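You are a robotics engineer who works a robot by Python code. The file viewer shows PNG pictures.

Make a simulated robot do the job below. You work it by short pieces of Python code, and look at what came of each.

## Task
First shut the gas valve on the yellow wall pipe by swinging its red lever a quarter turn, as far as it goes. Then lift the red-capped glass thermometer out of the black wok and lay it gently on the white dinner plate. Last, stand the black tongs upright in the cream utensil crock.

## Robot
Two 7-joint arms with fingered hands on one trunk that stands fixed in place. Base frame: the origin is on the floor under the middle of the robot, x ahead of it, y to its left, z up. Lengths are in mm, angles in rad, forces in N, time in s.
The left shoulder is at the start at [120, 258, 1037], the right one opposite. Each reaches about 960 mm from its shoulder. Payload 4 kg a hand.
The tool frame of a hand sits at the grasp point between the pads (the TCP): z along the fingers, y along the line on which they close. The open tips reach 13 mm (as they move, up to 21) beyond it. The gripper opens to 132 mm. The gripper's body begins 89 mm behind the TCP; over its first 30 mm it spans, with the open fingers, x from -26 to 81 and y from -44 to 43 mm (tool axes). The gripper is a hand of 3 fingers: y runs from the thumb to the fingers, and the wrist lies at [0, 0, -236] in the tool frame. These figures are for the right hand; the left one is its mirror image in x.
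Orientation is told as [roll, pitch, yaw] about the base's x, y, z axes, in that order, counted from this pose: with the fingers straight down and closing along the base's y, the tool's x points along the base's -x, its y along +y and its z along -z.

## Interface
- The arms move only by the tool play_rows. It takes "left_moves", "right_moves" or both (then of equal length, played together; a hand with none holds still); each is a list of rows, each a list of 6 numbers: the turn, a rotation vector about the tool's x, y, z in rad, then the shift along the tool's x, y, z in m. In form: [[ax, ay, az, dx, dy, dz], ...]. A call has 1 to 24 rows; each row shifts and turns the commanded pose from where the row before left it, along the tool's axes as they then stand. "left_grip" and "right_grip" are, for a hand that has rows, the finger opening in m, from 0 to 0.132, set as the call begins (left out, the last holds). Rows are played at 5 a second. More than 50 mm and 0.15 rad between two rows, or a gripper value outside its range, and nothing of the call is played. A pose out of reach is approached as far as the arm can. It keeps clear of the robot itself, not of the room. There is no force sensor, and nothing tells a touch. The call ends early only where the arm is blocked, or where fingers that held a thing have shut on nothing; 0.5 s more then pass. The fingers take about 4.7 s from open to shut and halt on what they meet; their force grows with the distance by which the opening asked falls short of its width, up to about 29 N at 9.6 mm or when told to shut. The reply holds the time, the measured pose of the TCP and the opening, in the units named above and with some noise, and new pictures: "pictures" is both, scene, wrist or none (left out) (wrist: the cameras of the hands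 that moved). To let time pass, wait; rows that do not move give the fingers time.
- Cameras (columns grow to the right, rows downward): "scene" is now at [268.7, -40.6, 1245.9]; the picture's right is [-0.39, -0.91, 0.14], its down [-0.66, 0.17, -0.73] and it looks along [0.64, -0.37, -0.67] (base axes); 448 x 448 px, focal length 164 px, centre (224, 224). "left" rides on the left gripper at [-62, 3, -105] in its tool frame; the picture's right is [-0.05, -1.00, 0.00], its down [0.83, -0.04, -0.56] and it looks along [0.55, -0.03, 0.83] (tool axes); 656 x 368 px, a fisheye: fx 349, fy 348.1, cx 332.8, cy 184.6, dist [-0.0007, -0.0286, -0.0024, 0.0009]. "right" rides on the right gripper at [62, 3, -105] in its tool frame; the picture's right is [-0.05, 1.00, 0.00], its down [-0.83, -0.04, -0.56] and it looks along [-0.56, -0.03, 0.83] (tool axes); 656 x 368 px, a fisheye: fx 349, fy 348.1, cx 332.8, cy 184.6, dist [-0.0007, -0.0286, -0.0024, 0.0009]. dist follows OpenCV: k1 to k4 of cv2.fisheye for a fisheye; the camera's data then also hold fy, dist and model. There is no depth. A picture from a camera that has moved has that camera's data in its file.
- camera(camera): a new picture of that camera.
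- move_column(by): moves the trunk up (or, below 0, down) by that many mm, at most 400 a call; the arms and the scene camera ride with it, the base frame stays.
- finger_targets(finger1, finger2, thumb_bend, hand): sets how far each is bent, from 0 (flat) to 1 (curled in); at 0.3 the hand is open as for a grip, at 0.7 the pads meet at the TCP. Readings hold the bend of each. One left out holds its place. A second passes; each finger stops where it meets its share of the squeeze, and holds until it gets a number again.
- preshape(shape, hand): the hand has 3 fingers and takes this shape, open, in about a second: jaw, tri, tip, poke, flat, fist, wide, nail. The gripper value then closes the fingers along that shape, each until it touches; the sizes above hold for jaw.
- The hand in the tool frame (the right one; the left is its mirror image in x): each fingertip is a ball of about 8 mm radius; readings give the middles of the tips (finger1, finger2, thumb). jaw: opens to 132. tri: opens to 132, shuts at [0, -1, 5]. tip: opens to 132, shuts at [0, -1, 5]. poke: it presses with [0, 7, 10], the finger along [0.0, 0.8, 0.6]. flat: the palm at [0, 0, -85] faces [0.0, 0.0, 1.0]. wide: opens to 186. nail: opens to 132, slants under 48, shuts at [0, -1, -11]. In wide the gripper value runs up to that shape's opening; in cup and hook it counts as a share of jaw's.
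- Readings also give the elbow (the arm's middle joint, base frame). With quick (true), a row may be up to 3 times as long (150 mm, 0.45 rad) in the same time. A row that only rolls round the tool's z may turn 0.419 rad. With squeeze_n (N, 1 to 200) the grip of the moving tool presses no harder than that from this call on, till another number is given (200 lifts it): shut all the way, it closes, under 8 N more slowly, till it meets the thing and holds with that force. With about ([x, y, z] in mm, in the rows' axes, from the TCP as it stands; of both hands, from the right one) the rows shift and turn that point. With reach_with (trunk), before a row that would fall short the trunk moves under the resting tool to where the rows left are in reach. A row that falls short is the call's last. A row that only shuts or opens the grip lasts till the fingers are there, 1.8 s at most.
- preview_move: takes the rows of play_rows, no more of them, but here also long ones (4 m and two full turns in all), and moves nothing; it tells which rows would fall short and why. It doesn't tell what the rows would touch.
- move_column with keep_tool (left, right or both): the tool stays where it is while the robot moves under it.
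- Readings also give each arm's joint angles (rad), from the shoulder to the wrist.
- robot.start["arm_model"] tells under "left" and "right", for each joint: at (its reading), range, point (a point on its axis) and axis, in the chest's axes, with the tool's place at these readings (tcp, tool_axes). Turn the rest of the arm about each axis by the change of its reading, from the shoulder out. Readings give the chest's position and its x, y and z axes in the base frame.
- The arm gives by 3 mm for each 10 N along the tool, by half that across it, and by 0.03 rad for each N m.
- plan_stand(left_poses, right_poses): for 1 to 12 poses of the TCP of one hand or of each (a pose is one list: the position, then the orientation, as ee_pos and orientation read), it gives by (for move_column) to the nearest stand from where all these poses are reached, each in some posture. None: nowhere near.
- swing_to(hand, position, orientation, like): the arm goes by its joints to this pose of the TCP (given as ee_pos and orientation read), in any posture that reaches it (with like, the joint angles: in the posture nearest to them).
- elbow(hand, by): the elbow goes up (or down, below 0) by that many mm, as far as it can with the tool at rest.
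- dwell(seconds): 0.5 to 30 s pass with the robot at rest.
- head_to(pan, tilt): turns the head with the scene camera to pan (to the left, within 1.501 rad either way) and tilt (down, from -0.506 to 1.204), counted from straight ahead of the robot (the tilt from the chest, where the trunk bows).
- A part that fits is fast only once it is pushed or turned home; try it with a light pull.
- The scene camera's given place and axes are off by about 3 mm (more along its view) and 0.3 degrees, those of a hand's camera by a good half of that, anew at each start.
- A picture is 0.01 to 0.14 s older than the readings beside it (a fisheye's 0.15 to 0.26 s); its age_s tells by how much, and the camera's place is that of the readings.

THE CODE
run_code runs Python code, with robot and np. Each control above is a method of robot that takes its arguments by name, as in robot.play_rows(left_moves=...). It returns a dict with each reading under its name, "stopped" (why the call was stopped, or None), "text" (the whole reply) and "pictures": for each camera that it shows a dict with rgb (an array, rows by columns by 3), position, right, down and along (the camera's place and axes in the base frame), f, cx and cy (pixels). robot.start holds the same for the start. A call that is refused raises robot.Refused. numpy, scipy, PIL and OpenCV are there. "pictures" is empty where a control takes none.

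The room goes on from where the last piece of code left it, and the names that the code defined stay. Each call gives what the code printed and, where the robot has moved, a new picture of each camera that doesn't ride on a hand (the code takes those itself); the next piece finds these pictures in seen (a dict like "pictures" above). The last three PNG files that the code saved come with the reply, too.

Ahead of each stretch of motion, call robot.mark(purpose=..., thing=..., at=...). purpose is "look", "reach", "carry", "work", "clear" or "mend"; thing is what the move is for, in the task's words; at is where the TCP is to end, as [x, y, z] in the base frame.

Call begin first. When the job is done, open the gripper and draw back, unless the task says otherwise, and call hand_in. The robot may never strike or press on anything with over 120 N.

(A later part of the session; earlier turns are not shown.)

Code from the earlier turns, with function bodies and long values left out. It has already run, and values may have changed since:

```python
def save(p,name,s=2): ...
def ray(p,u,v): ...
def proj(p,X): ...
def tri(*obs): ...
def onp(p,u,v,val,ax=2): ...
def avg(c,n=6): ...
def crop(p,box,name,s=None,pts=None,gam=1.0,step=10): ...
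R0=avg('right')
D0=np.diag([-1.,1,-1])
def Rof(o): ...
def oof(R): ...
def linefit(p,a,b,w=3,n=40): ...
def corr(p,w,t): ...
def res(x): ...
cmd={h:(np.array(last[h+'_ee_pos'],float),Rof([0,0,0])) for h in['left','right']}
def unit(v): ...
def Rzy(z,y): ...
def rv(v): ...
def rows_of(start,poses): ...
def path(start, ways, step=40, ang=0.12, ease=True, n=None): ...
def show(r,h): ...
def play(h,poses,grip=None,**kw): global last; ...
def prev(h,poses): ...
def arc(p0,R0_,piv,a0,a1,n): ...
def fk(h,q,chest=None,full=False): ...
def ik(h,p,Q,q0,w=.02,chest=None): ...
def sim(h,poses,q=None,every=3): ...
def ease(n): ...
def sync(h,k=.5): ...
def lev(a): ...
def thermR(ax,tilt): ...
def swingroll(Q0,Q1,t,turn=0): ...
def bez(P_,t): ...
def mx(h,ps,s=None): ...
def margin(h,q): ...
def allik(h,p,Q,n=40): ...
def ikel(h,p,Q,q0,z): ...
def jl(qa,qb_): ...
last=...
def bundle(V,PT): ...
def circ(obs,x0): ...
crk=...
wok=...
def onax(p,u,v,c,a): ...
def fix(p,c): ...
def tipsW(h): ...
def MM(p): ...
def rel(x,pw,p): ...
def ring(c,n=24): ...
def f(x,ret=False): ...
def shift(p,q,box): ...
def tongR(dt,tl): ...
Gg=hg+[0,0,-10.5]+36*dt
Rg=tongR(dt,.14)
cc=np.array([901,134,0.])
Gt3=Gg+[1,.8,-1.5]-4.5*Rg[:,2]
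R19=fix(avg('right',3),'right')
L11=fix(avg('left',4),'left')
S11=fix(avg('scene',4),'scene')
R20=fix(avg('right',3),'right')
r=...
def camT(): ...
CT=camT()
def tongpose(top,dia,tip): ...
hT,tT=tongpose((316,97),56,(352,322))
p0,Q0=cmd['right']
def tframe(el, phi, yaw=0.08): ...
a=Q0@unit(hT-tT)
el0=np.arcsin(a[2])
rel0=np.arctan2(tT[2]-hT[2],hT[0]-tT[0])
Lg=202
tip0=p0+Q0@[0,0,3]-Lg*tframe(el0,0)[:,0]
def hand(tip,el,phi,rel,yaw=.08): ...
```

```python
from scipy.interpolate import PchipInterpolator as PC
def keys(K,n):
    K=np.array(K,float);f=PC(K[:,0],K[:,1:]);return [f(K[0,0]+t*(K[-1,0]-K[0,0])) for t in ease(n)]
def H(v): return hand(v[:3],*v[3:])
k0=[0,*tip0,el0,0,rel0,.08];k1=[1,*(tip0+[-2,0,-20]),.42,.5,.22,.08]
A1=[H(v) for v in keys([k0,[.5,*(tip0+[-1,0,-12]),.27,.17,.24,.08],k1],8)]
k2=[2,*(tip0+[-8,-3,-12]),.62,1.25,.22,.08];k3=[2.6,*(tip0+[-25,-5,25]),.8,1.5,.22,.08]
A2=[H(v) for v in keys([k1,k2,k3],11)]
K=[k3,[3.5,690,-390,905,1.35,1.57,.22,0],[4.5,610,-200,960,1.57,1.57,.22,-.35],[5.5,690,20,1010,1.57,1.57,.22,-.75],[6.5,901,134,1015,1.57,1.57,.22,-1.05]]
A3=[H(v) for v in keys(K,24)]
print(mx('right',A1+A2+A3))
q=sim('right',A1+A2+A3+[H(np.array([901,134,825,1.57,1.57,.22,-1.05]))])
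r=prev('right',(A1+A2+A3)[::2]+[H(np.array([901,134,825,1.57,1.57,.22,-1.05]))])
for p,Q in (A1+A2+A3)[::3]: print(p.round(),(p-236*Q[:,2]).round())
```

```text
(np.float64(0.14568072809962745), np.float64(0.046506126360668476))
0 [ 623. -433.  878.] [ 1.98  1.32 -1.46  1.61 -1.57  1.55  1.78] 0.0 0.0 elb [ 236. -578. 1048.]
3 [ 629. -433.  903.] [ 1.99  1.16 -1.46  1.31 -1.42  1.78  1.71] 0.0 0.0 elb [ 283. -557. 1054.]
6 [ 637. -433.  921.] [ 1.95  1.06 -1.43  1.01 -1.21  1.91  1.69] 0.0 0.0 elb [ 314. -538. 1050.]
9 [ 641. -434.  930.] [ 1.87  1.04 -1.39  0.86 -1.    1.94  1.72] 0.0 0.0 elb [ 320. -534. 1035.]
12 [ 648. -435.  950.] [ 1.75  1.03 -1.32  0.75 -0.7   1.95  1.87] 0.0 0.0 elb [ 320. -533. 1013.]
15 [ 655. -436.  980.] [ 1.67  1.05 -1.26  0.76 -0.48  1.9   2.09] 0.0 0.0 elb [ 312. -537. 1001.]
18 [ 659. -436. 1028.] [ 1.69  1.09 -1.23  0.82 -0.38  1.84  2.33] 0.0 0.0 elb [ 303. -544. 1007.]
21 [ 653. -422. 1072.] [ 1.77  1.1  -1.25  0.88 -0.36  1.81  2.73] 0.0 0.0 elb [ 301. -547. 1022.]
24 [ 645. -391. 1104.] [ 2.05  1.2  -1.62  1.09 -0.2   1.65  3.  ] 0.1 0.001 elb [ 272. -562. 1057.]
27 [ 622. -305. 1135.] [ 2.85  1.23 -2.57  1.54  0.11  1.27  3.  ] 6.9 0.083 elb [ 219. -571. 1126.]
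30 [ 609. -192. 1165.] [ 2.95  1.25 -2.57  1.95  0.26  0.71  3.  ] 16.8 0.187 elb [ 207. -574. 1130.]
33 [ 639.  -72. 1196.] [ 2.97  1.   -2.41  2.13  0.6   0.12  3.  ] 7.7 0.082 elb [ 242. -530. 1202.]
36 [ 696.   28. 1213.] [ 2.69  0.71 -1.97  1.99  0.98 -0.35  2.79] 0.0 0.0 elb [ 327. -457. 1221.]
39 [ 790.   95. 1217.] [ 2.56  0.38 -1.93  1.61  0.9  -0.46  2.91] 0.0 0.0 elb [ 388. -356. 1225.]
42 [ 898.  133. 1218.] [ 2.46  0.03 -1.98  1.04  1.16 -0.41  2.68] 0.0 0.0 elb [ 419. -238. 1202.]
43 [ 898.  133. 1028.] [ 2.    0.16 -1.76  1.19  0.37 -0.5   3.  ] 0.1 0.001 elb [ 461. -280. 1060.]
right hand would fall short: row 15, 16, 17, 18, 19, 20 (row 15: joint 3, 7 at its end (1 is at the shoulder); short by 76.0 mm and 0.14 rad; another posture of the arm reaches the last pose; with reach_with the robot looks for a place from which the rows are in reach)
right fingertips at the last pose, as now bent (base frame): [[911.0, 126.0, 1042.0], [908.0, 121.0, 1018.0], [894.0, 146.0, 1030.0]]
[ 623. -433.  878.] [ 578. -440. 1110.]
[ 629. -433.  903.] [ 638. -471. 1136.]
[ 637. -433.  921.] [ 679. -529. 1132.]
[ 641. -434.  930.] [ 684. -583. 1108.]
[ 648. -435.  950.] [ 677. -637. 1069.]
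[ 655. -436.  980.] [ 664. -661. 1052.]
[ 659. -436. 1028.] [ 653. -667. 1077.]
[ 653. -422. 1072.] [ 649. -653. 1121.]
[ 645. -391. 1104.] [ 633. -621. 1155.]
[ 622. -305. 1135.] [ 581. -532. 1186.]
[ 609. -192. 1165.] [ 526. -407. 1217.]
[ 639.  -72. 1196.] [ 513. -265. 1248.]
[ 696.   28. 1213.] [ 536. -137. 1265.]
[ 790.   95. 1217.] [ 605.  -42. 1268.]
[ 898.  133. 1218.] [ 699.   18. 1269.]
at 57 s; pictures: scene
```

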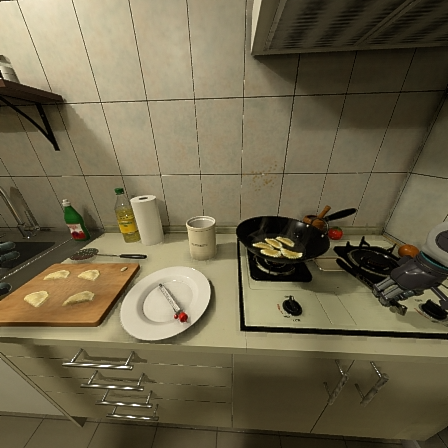

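```python
k1=[1,*(tip0+[-2,0,-20]),.45,-.45,.22,.08]
A1=[H(v) for v in keys([k0,[.5,*(tip0+[-1,0,-12]),.28,-.15,.24,.08],k1],8)]
k2=[2,*(tip0+[-8,-3,-14]),.75,-1.05,.22,.08];k3=[2.6,*(tip0+[-35,-5,25]),1.0,-1.3,.22,.08]
A2=[H(v) for v in keys([k1,k2,k3],11)]
K=[k3,[3.5,680,-385,910,1.45,-1.57,.22,.3],[4.5,620,-190,970,1.57,-1.57,.22,1.0],[5.5,710,20,1010,1.57,-1.57,.22,1.7],[6.5,901,134,1015,1.57,-1.57,.22,2.1]]
A3=[H(v) for v in keys(K,28)]
print(mx('right',A1+A2+A3))
fin=H(np.array([901,134,825,1.57,-1.57,.22,2.1]))
q=sim('right',A1+A2+A3+[fin])
r=prev('right',(A1+A2+A3)[2::2]+[fin])
wr=np.array(ring(wok,90))
for p,Q in (A1+A2+A3)[::2]:
    cl=min(np.linalg.norm(wr-(p-s*Q[:,2]),axis=1).min() for s in range(60,270,20))
    a=Q@unit([1,0,-.22]);tq=np.cross(-a,[0,0,-1])
    t=p-Lg*a
    print(p.round(),(p-236*Q[:,2]).round(),round(cl),'ytorque',round(tq@Q[:,1],2),'tip',t.round(),round(min(np.linalg.norm(wr-(p-s*a),axis=1).min() for s in range(0,210,10))))
```

```text
(np.float64(0.12272340815320139), np.float64(0.03719828956459196))
0 [ 623. -433.  879.] [ 1.98  1.31 -1.46  1.62 -1.6   1.56  1.79] 0.0 0.0 elb [ 238. -577. 1049.]
3 [ 630. -432.  905.] [ 2.07  1.1  -1.5   1.42 -1.67  1.85  1.75] 0.0 0.0 elb [ 300. -546. 1067.]
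6 [ 639. -430.  926.] [ 2.2   0.92 -1.68  1.32 -1.77  2.01  1.65] 0.0 0.0 elb [ 343. -509. 1099.]
9 [ 646. -430.  939.] [ 2.35  0.8  -1.94  1.31 -1.79  2.01  1.59] 0.0 0.0 elb [ 359. -481. 1137.]
12 [ 659. -429.  966.] [ 2.48  0.63 -2.18  1.29 -1.83  2.01  1.43] 0.0 0.0 elb [ 376. -436. 1177.]
15 [ 674. -429. 1001.] [ 2.54  0.51 -2.31  1.28 -1.9   2.01  1.2 ] 0.0 0.0 elb [ 383. -402. 1201.]
18 [ 680. -428. 1054.] [ 2.63  0.45 -2.38  1.29 -1.94  2.01  0.94] 0.0 0.0 elb [ 373. -384. 1229.]
21 [ 671. -420. 1082.] [ 2.74  0.46 -2.42  1.44 -1.98  1.97  0.69] 0.0 0.0 elb [ 351. -387. 1253.]
24 [ 660. -397. 1106.] [ 2.88  0.49 -2.42  1.64 -2.01  1.89  0.47] 0.0 0.0 elb [ 318. -397. 1278.]
27 [ 641. -344. 1130.] [ 2.97  0.52 -2.32  1.8  -2.01  1.86  0.34] 0.0 0.0 elb [ 291. -405. 1293.]
30 [ 622. -243. 1159.] [ 2.97  0.55 -2.07  1.94 -2.02  1.82  0.2 ] 0.0 0.0 elb [ 285. -409. 1295.]
33 [ 622. -147. 1182.] [ 2.96  0.51 -1.92  1.95 -2.01  1.65  0.09] 0.0 0.0 elb [ 287. -397. 1300.]
36 [ 661.  -50. 1203.] [ 2.88  0.45 -1.84  1.83 -2.04  1.36 -0.04] 0.0 0.0 elb [ 309. -377. 1295.]
39 [ 715.   28. 1213.] [ 2.76  0.38 -1.8   1.63 -2.07  1.06 -0.21] 0.0 0.0 elb [ 344. -354. 1277.]
42 [ 787.   85. 1216.] [ 2.6   0.28 -1.77  1.32 -1.99  0.77 -0.49] 0.0 0.0 elb [ 384. -320. 1245.]
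45 [ 881.  127. 1218.] [ 2.34  0.07 -1.62  0.77 -1.68  0.56 -1.15] 0.1 0.001 elb [ 432. -250. 1178.]
47 [ 899.  132. 1028.] [ 2.05  0.14 -1.57  0.96 -2.22  0.44 -0.8 ] 0.2 0.002 elb [ 459. -272. 1084.]
every row is in reach
right fingertips at the last pose, as now bent (base frame): [[911.0, 125.0, 1042.0], [908.0, 121.0, 1019.0], [894.0, 145.0, 1031.0]]
[ 623. -433.  879.] [ 577. -434. 1110.] 183 ytorque 1.0 tip [ 824. -417.  874.] 108
[ 627. -432.  897.] [ 618. -411. 1132.] 168 ytorque 0.98 tip [ 825. -416.  859.] 119
[ 633. -431.  912.] [ 651. -380. 1142.] 152 ytorque 0.93 tip [ 824. -415.  849.] 123
[ 639. -430.  926.] [ 673. -338. 1140.] 136 ytorque 0.84 tip [ 823. -415.  842.] 123
[ 643. -430.  932.] [ 679. -315. 1135.] 127 ytorque 0.78 tip [ 823. -415.  841.] 122
[ 650. -430.  947.] [ 685. -275. 1122.] 114 ytorque 0.64 tip [ 822. -416.  842.] 117
[ 659. -429.  966.] [ 690. -245. 1110.] 107 ytorque 0.49 tip [ 819. -416.  843.] 112
[ 670. -429.  986.] [ 694. -225. 1101.] 104 ytorque 0.35 tip [ 816. -417.  846.] 105
[ 677. -428. 1021.] [ 691. -211. 1112.] 120 ytorque 0.22 tip [ 803. -418.  864.] 97
[ 680. -428. 1054.] [ 686. -205. 1131.] 143 ytorque 0.15 tip [ 789. -418.  884.] 93
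[ 674. -425. 1072.] [ 666. -198. 1136.] 157 ytorque 0.08 tip [ 757. -416.  888.] 98
[ 668. -414. 1091.] [ 631. -187. 1145.] 174 ytorque 0.02 tip [ 719. -405.  896.] 102
[ 660. -397. 1106.] [ 594. -176. 1158.] 189 ytorque 0.0 tip [ 688. -388.  907.] 102
[ 648. -369. 1121.] [ 557. -157. 1172.] 202 ytorque 0.0 tip [ 663. -362.  920.] 97
[ 634. -313. 1140.] [ 505. -122. 1191.] 219 ytorque 0.0 tip [ 640. -308.  938.] 81
[ 622. -243. 1159.] [ 453.  -85. 1211.] 241 ytorque 0.0 tip [ 622. -241.  957.] 71
[ 618. -178. 1175.] [ 420.  -61. 1227.] 261 ytorque 0.0 tip [ 617. -178.  973.] 71
[ 632. -114. 1190.] [ 413.  -42. 1241.] 275 ytorque 0.0 tip [ 631. -114.  988.] 72
[ 661.  -50. 1203.] [ 432.  -26. 1255.] 285 ytorque 0.0 tip [ 660.  -49. 1001.] 81
[ 697.    6. 1212.] [ 467.  -13. 1263.] 291 ytorque 0.0 tip [ 696.    7. 1010.] 95
[ 736.   49. 1214.] [ 512.   -4. 1266.] 292 ytorque 0.0 tip [ 735.   49. 1012.] 107
[ 787.   85. 1216.] [ 571.    5. 1268.] 292 ytorque 0.0 tip [ 786.   85. 1014.] 122
[ 848.  115. 1217.] [ 642.   12. 1269.] 294 ytorque 0.0 tip [ 847.  115. 1015.] 141
[ 899.  132. 1218.] [ 700.   16. 1269.] 297 ytorque 0.0 tip [ 898.  132. 1016.] 160
at 57 s; pictures: scene
```

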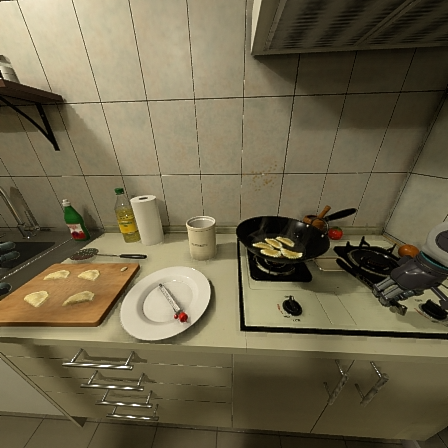

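```python
robot.mark(purpose='carry',thing='black tongs',at=fin[0].tolist())
r=play('right',A1,squeeze_n=29)
R22=fix(avg('right',3),'right');crop(R22,(0,0,656,368),'a.png',s=2,gam=.7,step=20)
L13=fix(avg('left',4),'left');crop(L13,(450,10,590,135),'b.png',gam=.7,pts=tipsW('right'))
S13=fix(avg('scene',4),'scene');crop(S13,(290,215,448,335),'c.png',gam=.7,pts=tipsW('right'))
```

```text
stopped None t 59.2 pos [642.3, -430.4, 931.2] ori [-0.417, 0.241, 0.175] w 16.0
  err [ 1.2 -0.3  2.7] [ 0.001 -0.009 -0.003] q [2.276, 0.897, -1.78, 1.325, -1.758, 2.002, 1.653] elbow [343.3, -506.2, 1116.2] tips [[11.7, 11.4, 4.0], [-11.9, 12.4, 3.6], [-0.5, -16.4, 3.1]]
at 59 s; pictures: scene, a.png, b.png, c.png
```

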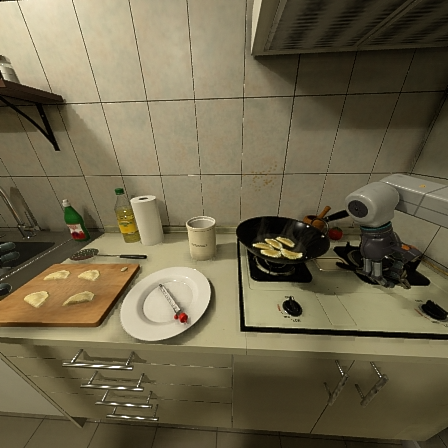

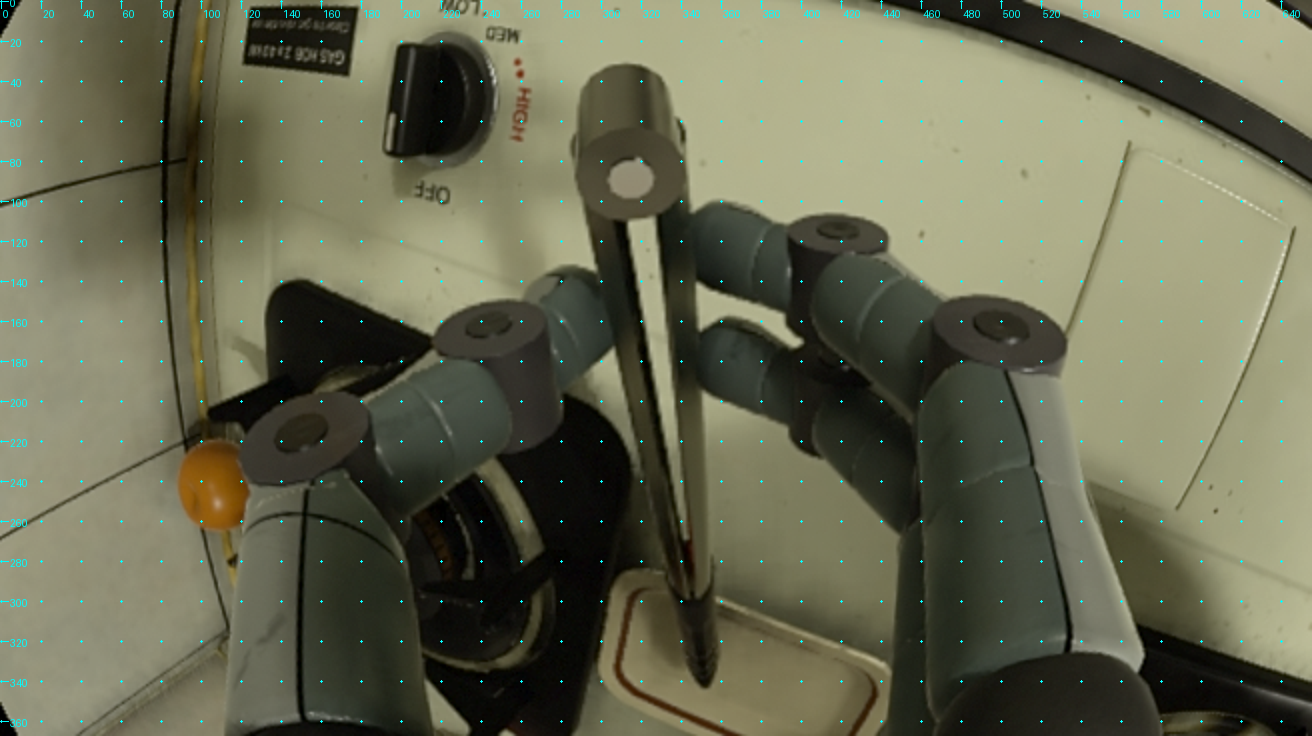

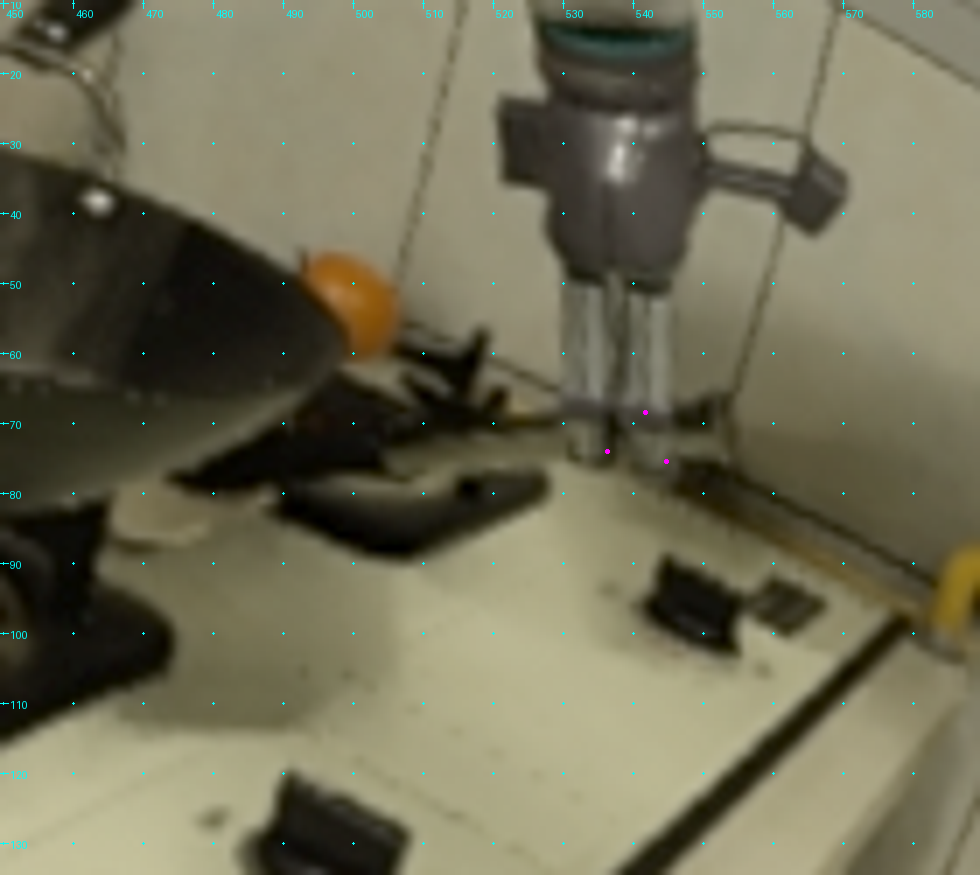

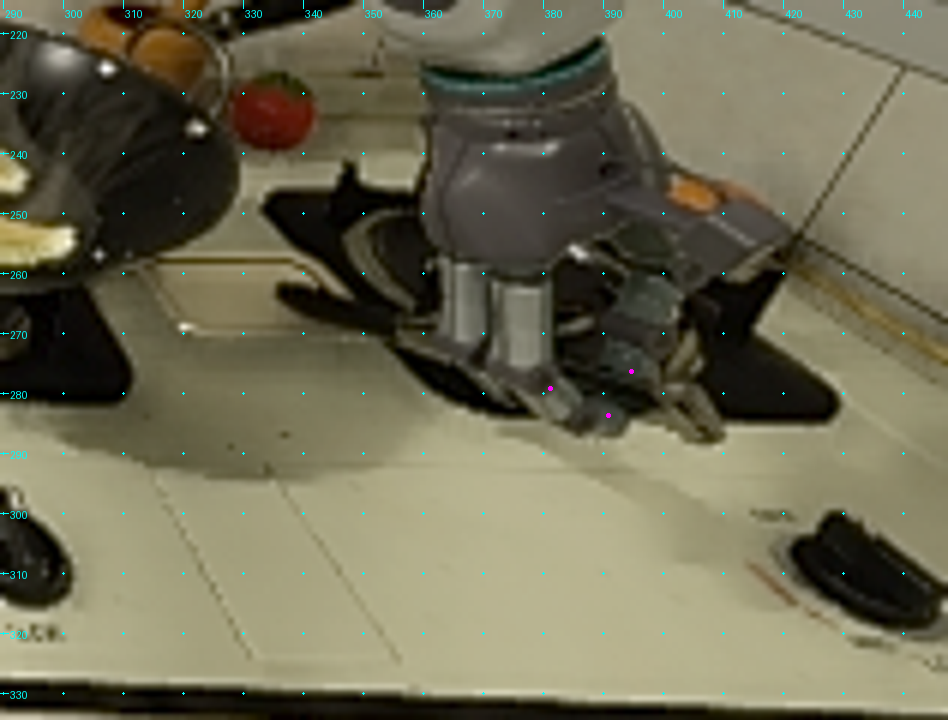

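```python
hT,tT=tongpose((315,86),55,(352,343));print(cmd['right'][0]+cmd['right'][1]@tT,tri((L13,473.5,78.5),(S13,335.5,262.5),(R22,352,343)))
r=play('right',A2)
R23=fix(avg('right',3),'right');crop(R23,(0,0,656,368),'a.png',s=2,gam=.7,step=20)
L14=fix(avg('left',4),'left');crop(L14,(450,0,590,125),'b.png',gam=.7,pts=tipsW('right'))
S14=fix(avg('scene',4),'scene');crop(S14,(290,180,448,300),'c.png',gam=.7,pts=tipsW('right'))
```

```text
hinge [35.4 -3.2 -7.5] tip [-196.3    4.1   41.7] rel deg 12.0
[ 820.93  -411.018  841.344] (array([ 825.2, -411.8,  835.9]), [5.2, 1.2, 4.3])
stopped None t 62.7 pos [679.2, -428.5, 1056.3] ori [-1.014, 0.905, 0.426] w 16.4
  err [-1.  -0.8  2.4] [ 0.002 -0.005 -0.003] q [2.653, 0.461, -2.374, 1.309, -1.941, 2.016, 0.948] elbow [368.8, -387.9, 1233.1] tips [[11.7, 11.4, 4.0], [-11.7, 11.6, 3.3], [-0.3, -15.7, 3.4]]
at 63 s; pictures: scene, a.png, b.png, c.png
```

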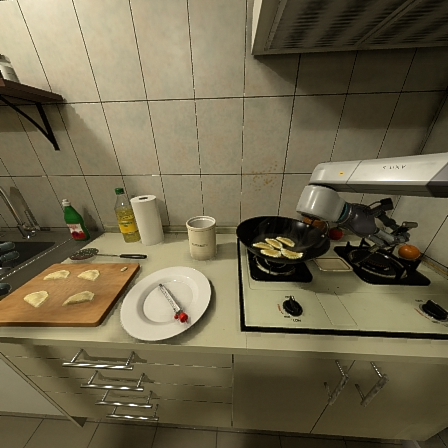

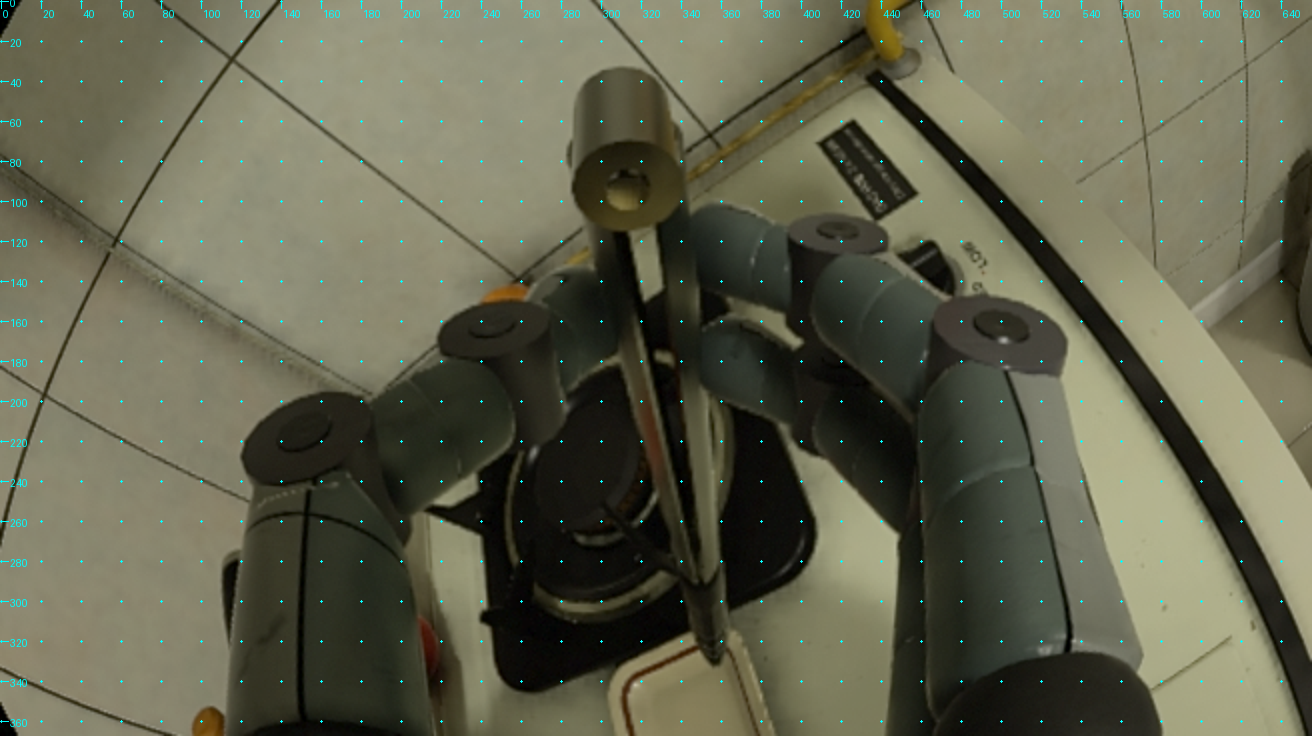

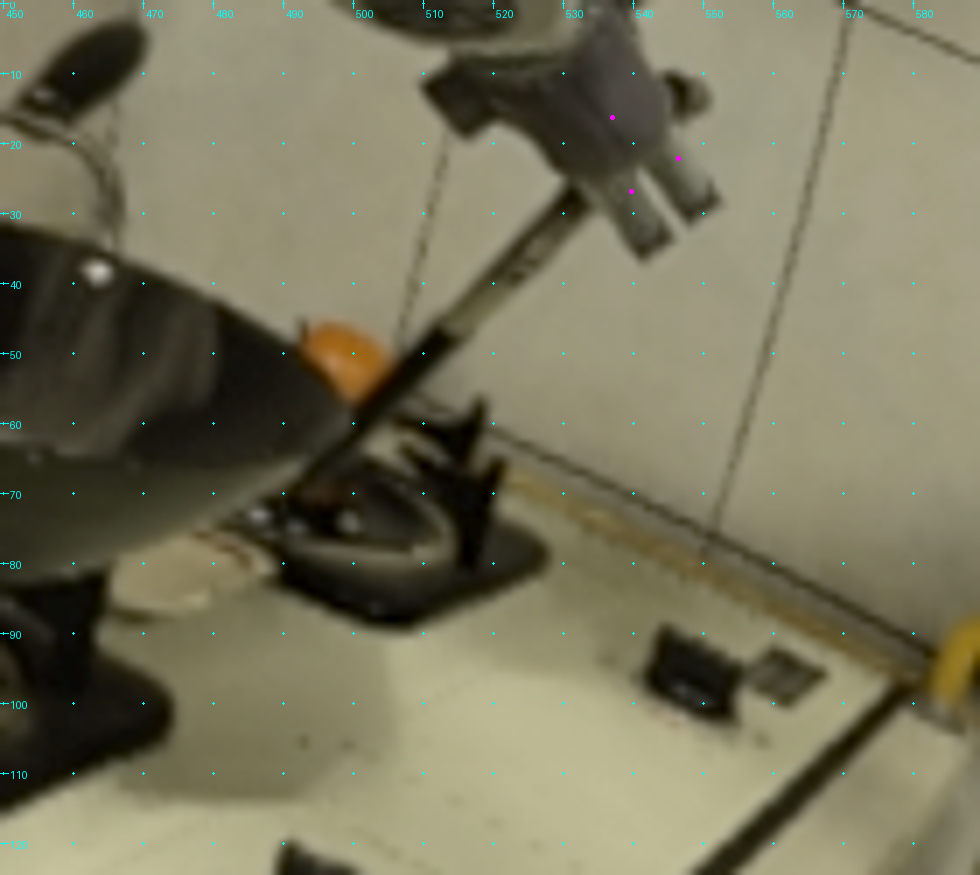

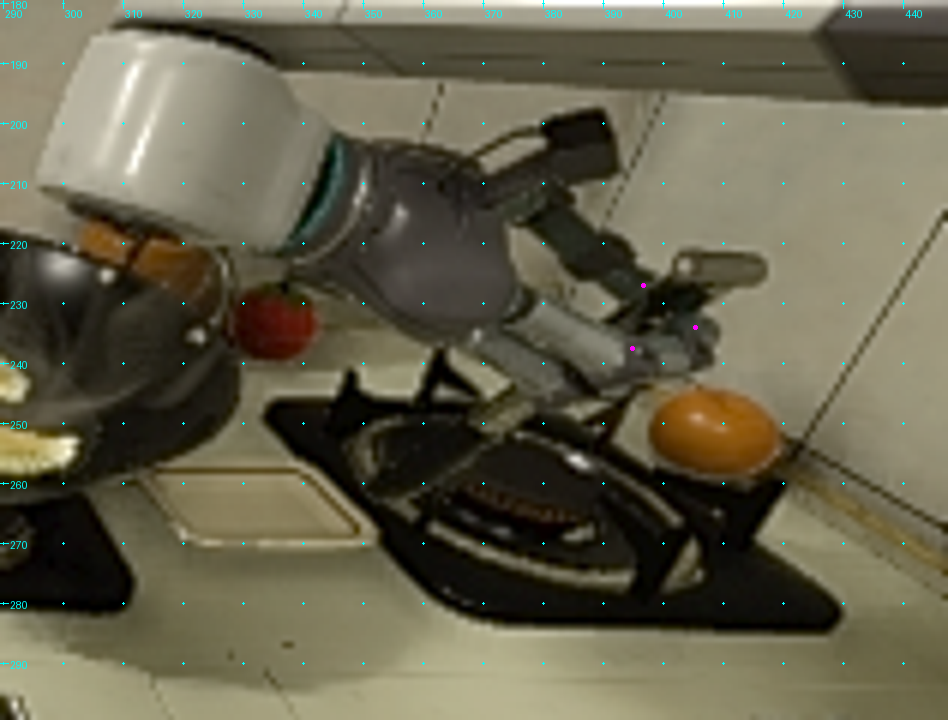

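```python
hT,tT=tongpose((313,92),55,(357,331))
K=[k3,[3.5,690,-395,915,1.45,-1.57,.25,.3],[4.5,640,-205,990,1.57,-1.57,.26,1.0],[5.5,735,10,1015,1.57,-1.57,.26,1.7],[6.5,897,133,1015,1.57,-1.57,.26,2.05]]
A3=[H(v) for v in keys(K,24)]
print(mx('right',A3));r=prev('right',A3)
print([round(min(np.linalg.norm(wr-(p+Q@(tT*s)),axis=1).min() for s in np.linspace(0,1.03,20))) for p,Q in A3])
if 'every row' in r['text'] and mx('right',A3)[0]<.15 and mx('right',A3)[1]<.05:
    r=play('right',A3)
    R24=fix(avg('right',4),'right');crop(R24,(0,0,656,368),'a.png',s=2,gam=.9,step=20,pts=ring(crk))
    L15=fix(avg('left',4),'left');crop(L15,(235,0,365,145),'b.png',gam=.9,pts=ring(crk))
    S15=fix(avg('scene',4),'scene');crop(S15,(150,150,270,270),'c.png',gam=.9,pts=tipsW('right'))
```

```text
hinge [34.5 -3.8 -8.2] tip [-194.4    8.6   52.3] rel deg 14.8
(np.float64(0.14388614292333443), np.float64(0.044101037008497455))
every row is in reach
right fingertips at the last pose, as now bent (base frame): [[906.0, 123.0, 1232.0], [901.0, 120.0, 1209.0], [891.0, 145.0, 1220.0]]
[103, 106, 108, 110, 110, 110, 103, 91, 78, 68, 63, 61, 58, 56, 58, 62, 69, 76, 85, 97, 110, 125, 141, 150]
stopped None t 68.0 pos [895.0, 130.1, 1221.3] ori [-0.003, 1.316, -2.671] w 16.4
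  err [ 0.5 -1.4  3.5] [ 0.002 -0.005 -0.005] q [2.262, -0.002, -1.361, 0.653, -1.866, 0.688, -1.236] elbow [437.3, -226.2, 1159.7] tips [[11.7, 11.4, 4.0], [-11.7, 11.6, 3.3], [-0.3, -15.7, 3.4]]
at 68 s; pictures: scene, a.png, b.png, c.png
```

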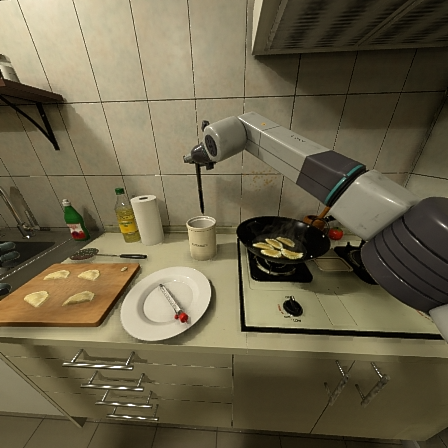

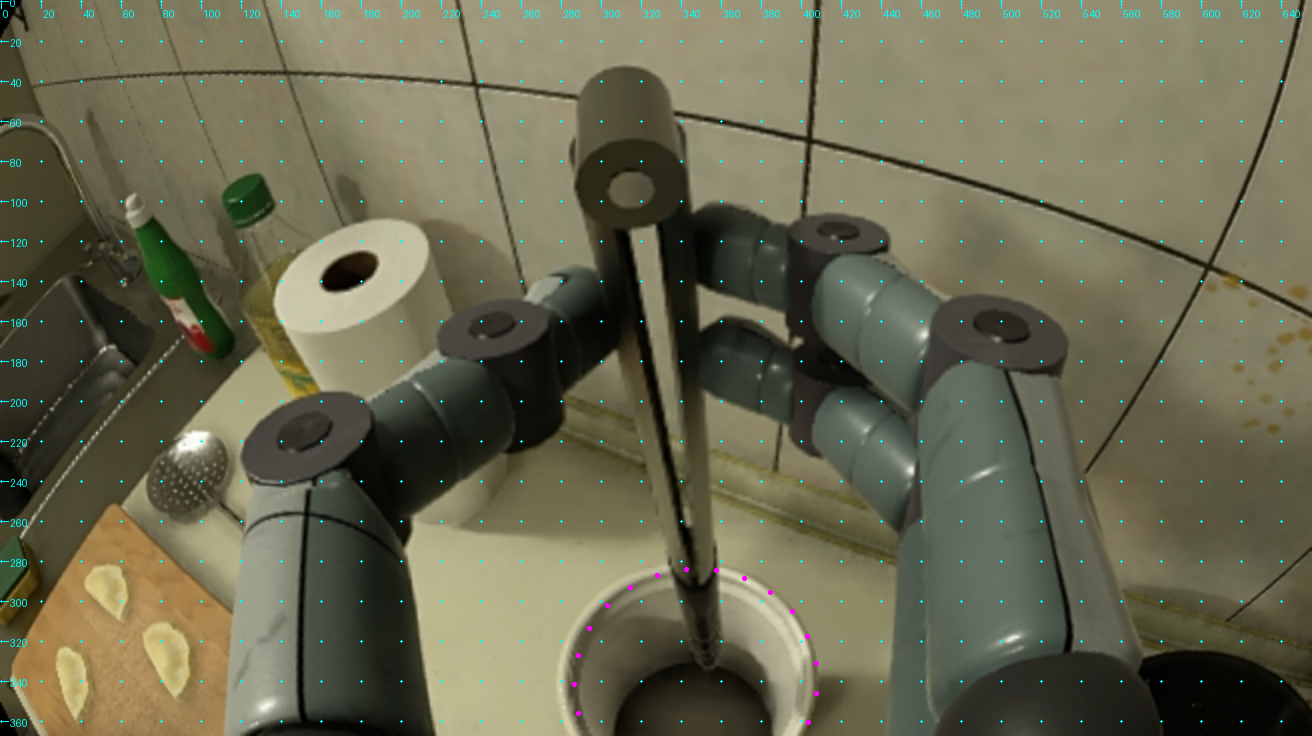

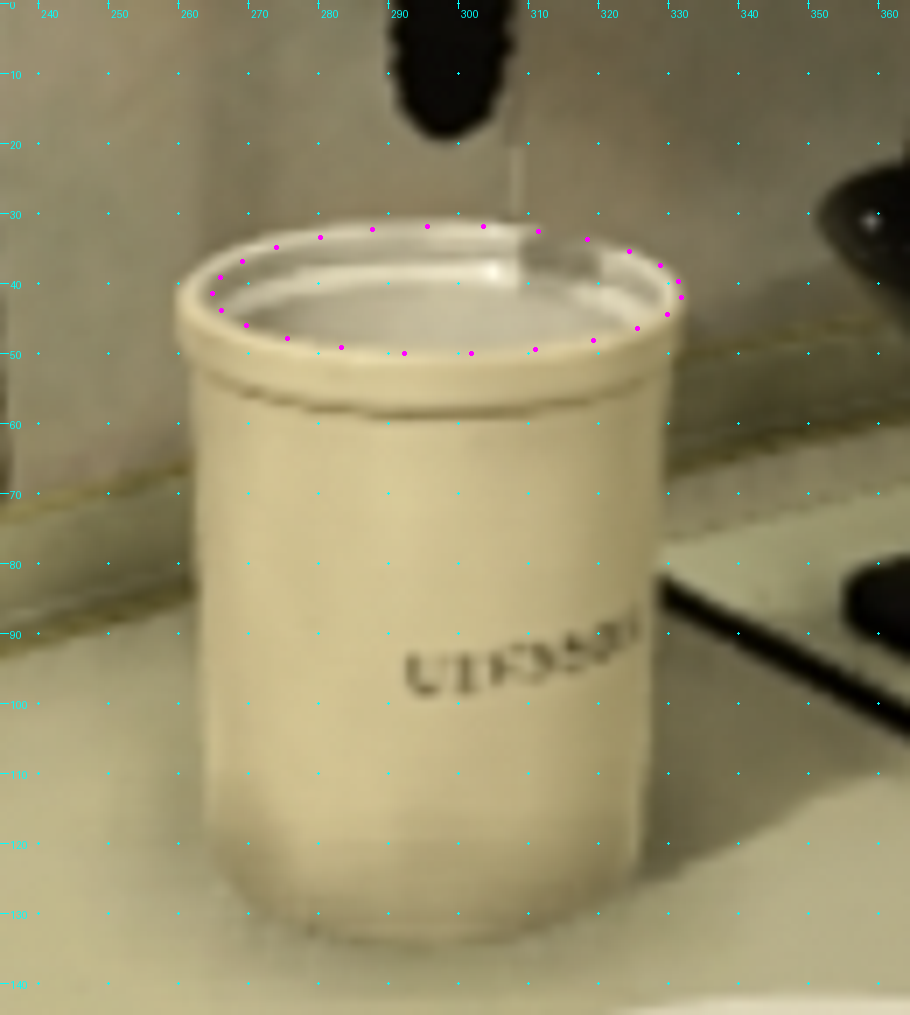

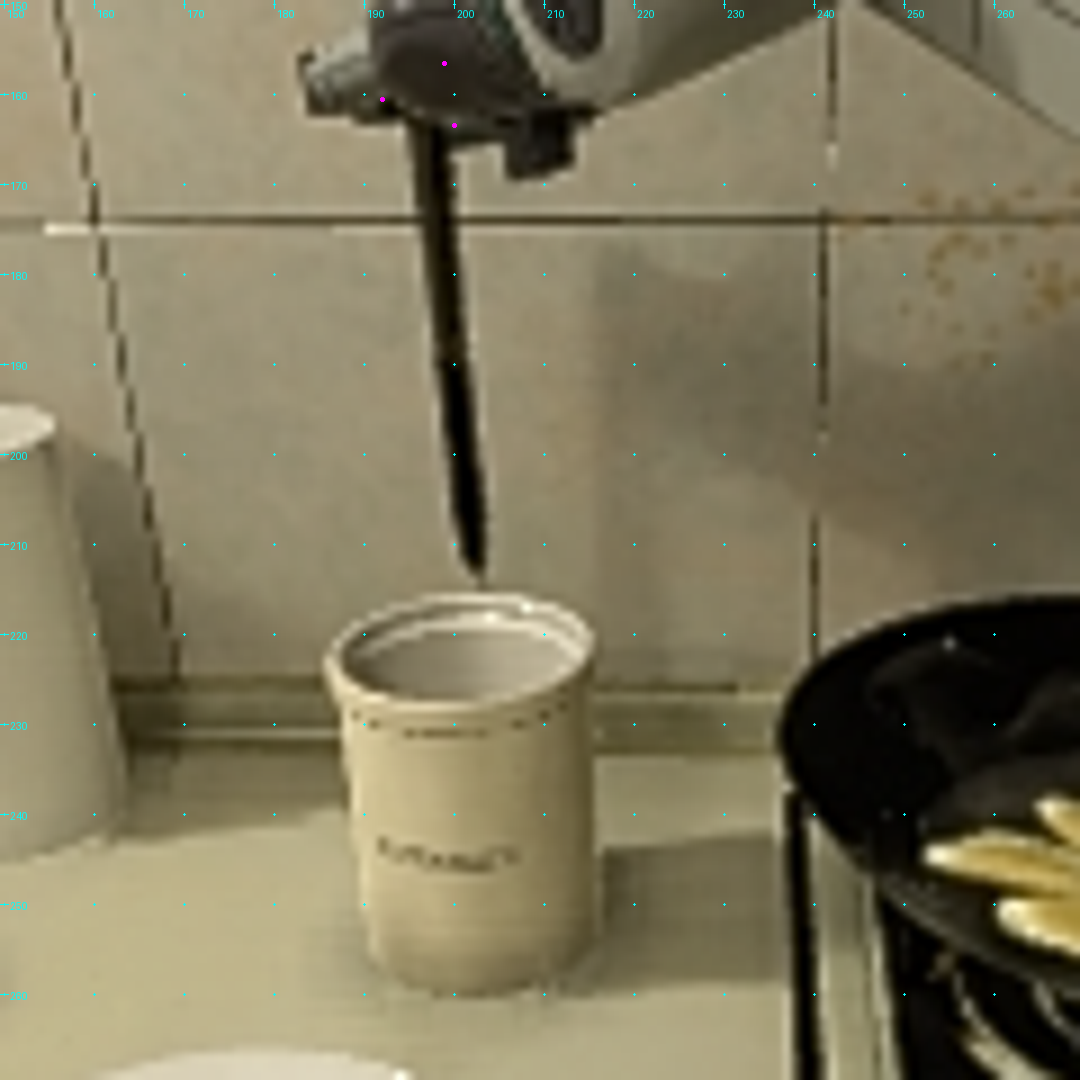

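```python
tipw,e=tri((R24,353.5,334),(L15,298,19.5),(S15,202.5,213.5));print('tip',tipw,e)
crk2=circ([(L15,[(261.3,42),(296,31.7),(330.5,42),(296,50.3),(280,49.3),(320,47.5),(275,34.3),(320,34.5)]),(S15,[(186.7,223),(215,220.7),(203,216),(199,228.3)]),(R24,[(280.5,340),(344,283.5),(406,340),(300,298.5),(388,299)])],[900,130,980,60])
crop(R24,(260,260,430,368),'a.png',gam=.7,pts=ring(crk2)+ring([crk2[0],crk2[1],825,50]))
Tp=np.array(last['right_ee_pos']);TQ=Rof(last['right_orientation']);print(TQ.T@(tipw-Tp),tipw-Tp,R24['position']-TQ@CT['position'])
for z in(812,816,820): print(z,np.linalg.norm(onp(L15,295,134.5,z)[:2]-crk2[:2]))
for z in(820,830,840): print(z,[round(np.linalg.norm(onp(R24,*uv,z)[:2]-crk2[:2]),1) for uv in[(346,331),(307,364),(385,362),(320,340),(372,340)]])
```

```text
tip [ 902.3  126.9 1015.4] [4.7, 5.6, 1.4]
[900.7 135.8 980.6  59. ] rms 2.01
[-197.978    6.332   56.77 ] [   7.3   -3.2 -205.9] [ 894.927  128.637 1220.636]
812 40.89131063675507
816 47.33405454370472
820 53.78183850986529
820 [np.float64(57.1), np.float64(54.9), np.float64(53.3), np.float64(57.4), np.float64(55.4)]
830 [np.float64(54.1), np.float64(53.4), np.float64(52.1), np.float64(54.6), np.float64(52.9)]
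840 [np.float64(50.8), np.float64(51.9), np.float64(51.0), np.float64(51.9), np.float64(50.5)]
at 68 s; pictures: a.png
```

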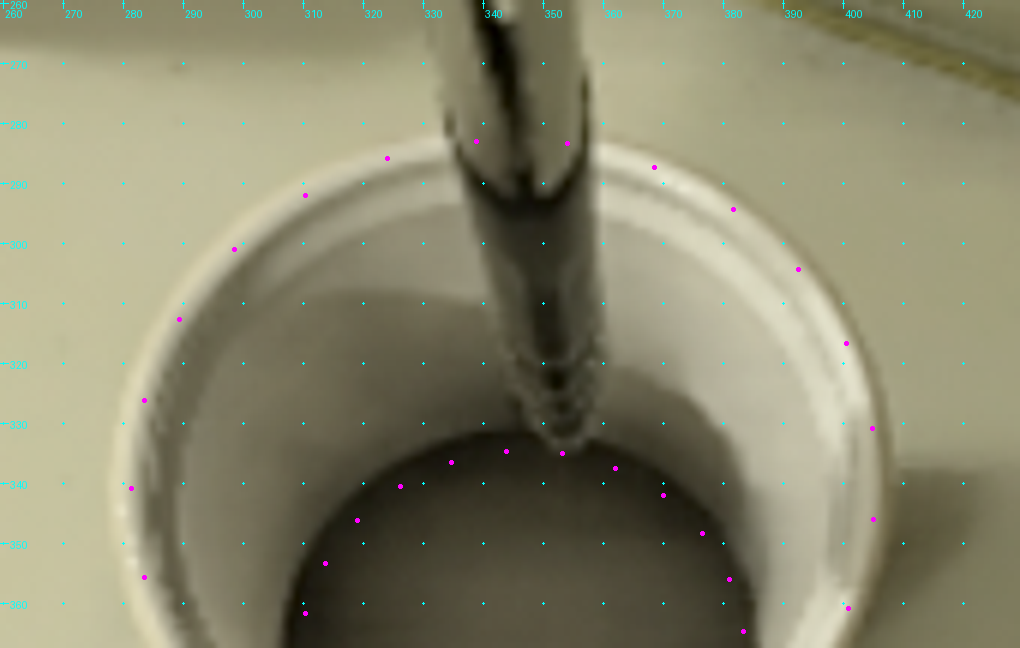

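```python
sync('right');p0,Q0=cmd['right']
tT=np.array([-197.5,6.3,54.]);cc=np.r_[crk2[:2],0];fw=unit(Q0[:,2]*[1,1,0])
t0=p0+Q0@tT;aT=unit(np.array([0,-2,1])-tT)
lean=np.radians(9.5);aW=np.array([0,0,1])*np.cos(lean)-fw*np.sin(lean)
w=np.cross(Q0@aT,aW);w=unit(w)*np.arcsin(np.linalg.norm(w));Q1=rv(w)@Q0
t1=cc-10*fw
ps=[]
for z in(1007,990,968,944,920,897,877,861,849,841,835,831,828):
    u=min(1,(t0[2]-z)/160);u=u*u*(3-2*u);Q=rv(w*u)@Q0;t=np.r_[t0[:2]+(t1[:2]-t0[:2])*u,z];ps.append((t-Q@tT,Q))
print(t0,ps[-1]);r=prev('right',ps)
if 'every row' in r['text']:
    robot.mark(purpose='carry',thing='black tongs',at=ps[-1][0].tolist())
    r=play('right',ps)
    R25=fix(avg('right',4),'right');crop(R25,(0,0,656,368),'a.png',s=2,gam=.7,step=20,pts=ring(crk2))
    L16=fix(avg('left',4),'left');crop(L16,(235,0,405,145),'b.png',gam=.9,pts=tipsW('right'))
    print(shift(R24,R25,(290,68,342,114)))
```

```text
[ 899.542  125.532 1016.555] (array([ 861.821,  113.474, 1029.866]), array([[ 0.103,  0.467,  0.878],
       [ 0.01 , -0.884,  0.468],
       [ 0.995, -0.04 , -0.096]]))
every row is in reach
right fingertips at the last pose, as now bent (base frame): [[872.0, 106.0, 1041.0], [870.0, 105.0, 1017.0], [858.0, 128.0, 1030.0]]
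stopped None t 70.9 pos [860.0, 112.1, 1032.0] ori [-0.39, 1.465, -3.047] w 16.4
  err [-1.8 -1.4  2.1] [-0.     0.002 -0.003] q [1.993, 0.281, -1.475, 1.323, -2.728, 0.604, -0.339] elbow [453.7, -322.6, 1067.1] tips [[11.7, 11.4, 4.0], [-11.7, 11.6, 3.3], [-0.3, -15.7, 3.4]]
[-0.65 -0.74]
at 71 s; pictures: scene, a.png, b.png
```

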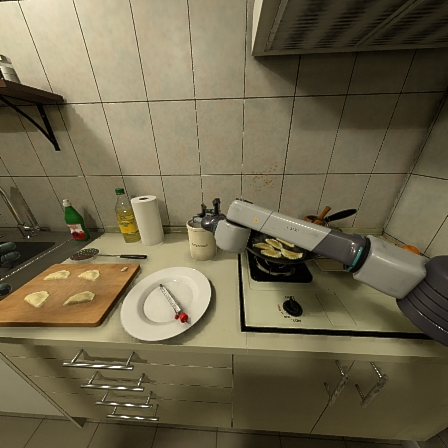

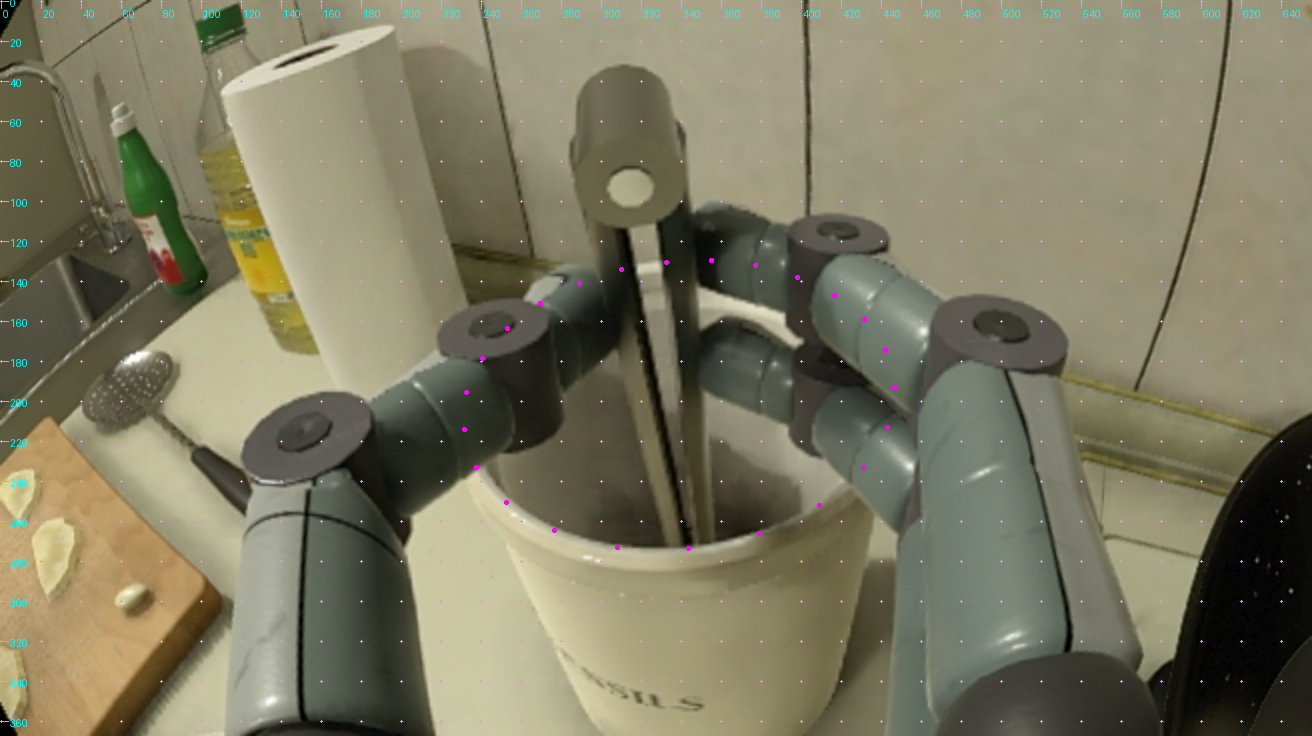

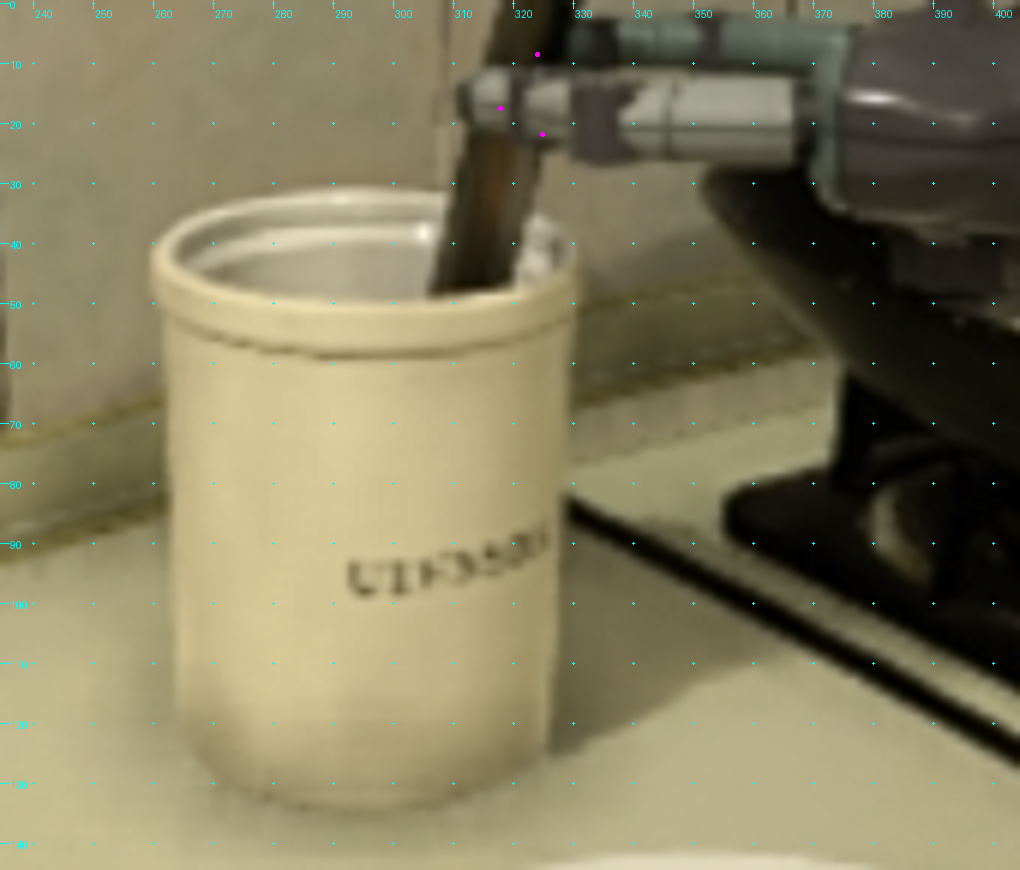

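```python
p0,Q0=cmd['right']
r=play('right',[(p0+[0,0,-z],Q0) for z in(2,3.7,5)])
R26=fix(avg('right',4),'right');crop(R26,(0,0,656,368),'a.png',s=2,gam=.7,step=20,pts=ring(crk2))
print(shift(R25,R26,(290,68,342,114)),shift(R25,R26,(270,262,400,305)))
```

```text
stopped None t 71.9 pos [859.7, 112.2, 1031.5] ori [-0.415, 1.474, -3.068] w 16.4
  err [-2.1 -1.3  6.6] [ 0.003 -0.007  0.001] q [1.984, 0.279, -1.47, 1.323, -2.747, 0.599, -0.332] elbow [452.8, -320.8, 1066.7] tips [[11.7, 11.4, 4.0], [-11.7, 11.6, 3.3], [-0.3, -15.7, 3.4]]
[-0.37 -1.37] [ 0.43 -2.74]
at 72 s; pictures: scene, a.png
```

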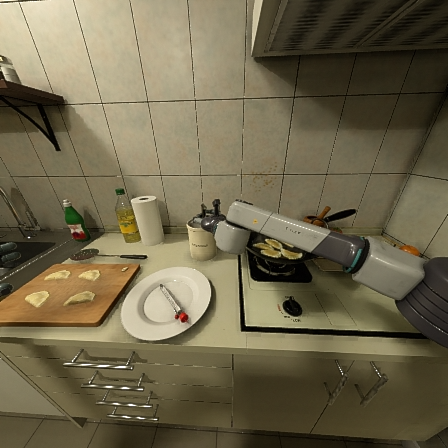

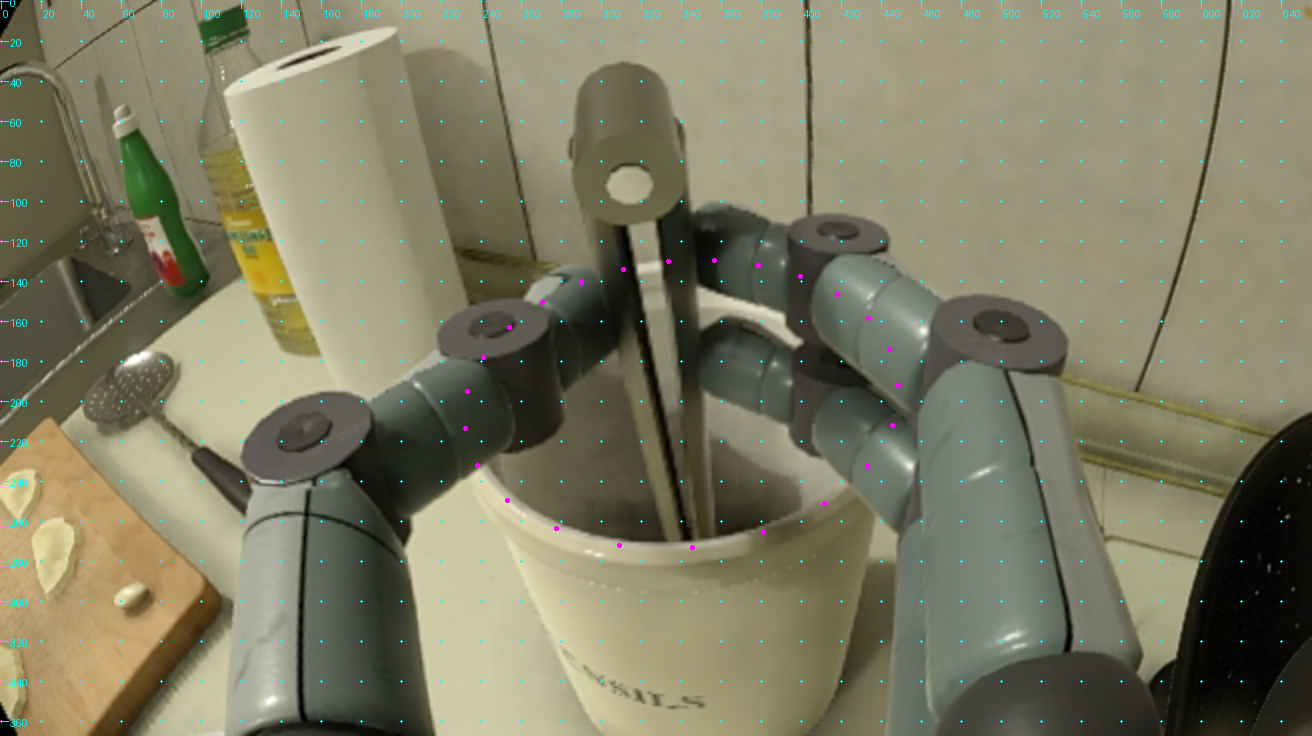

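```python
p0,Q0=cmd['right'];end=p0-130*fw+[0,0,60]
robot.mark(purpose='clear',thing='black tongs',at=end.tolist())
r=play('right',[(p0+[0,0,z],Q0) for z in(3,5,5.5,5.5,5.5,5.5,5.5)],grip=0.06)
R27=fix(avg('right',4),'right');crop(R27,(0,0,656,368),'a.png',s=2,gam=.7,step=20)
L17=fix(avg('left',4),'left');crop(L17,(235,0,405,145),'b.png',gam=.9)
```

```text
stopped None t 73.5 pos [863.3, 114.5, 1029.9] ori [-0.384, 1.467, -3.039] w 60.9
  err [ 1.5  1.  -0.5] [-0.001 -0.    -0.001] q [1.998, 0.276, -1.491, 1.318, -2.733, 0.599, -0.321] elbow [454.1, -318.0, 1069.1] tips [[12.1, 37.7, 4.9], [-11.7, 38.6, 4.8], [0.0, -39.5, 3.4]]
at 74 s; pictures: scene, a.png, b.png
```

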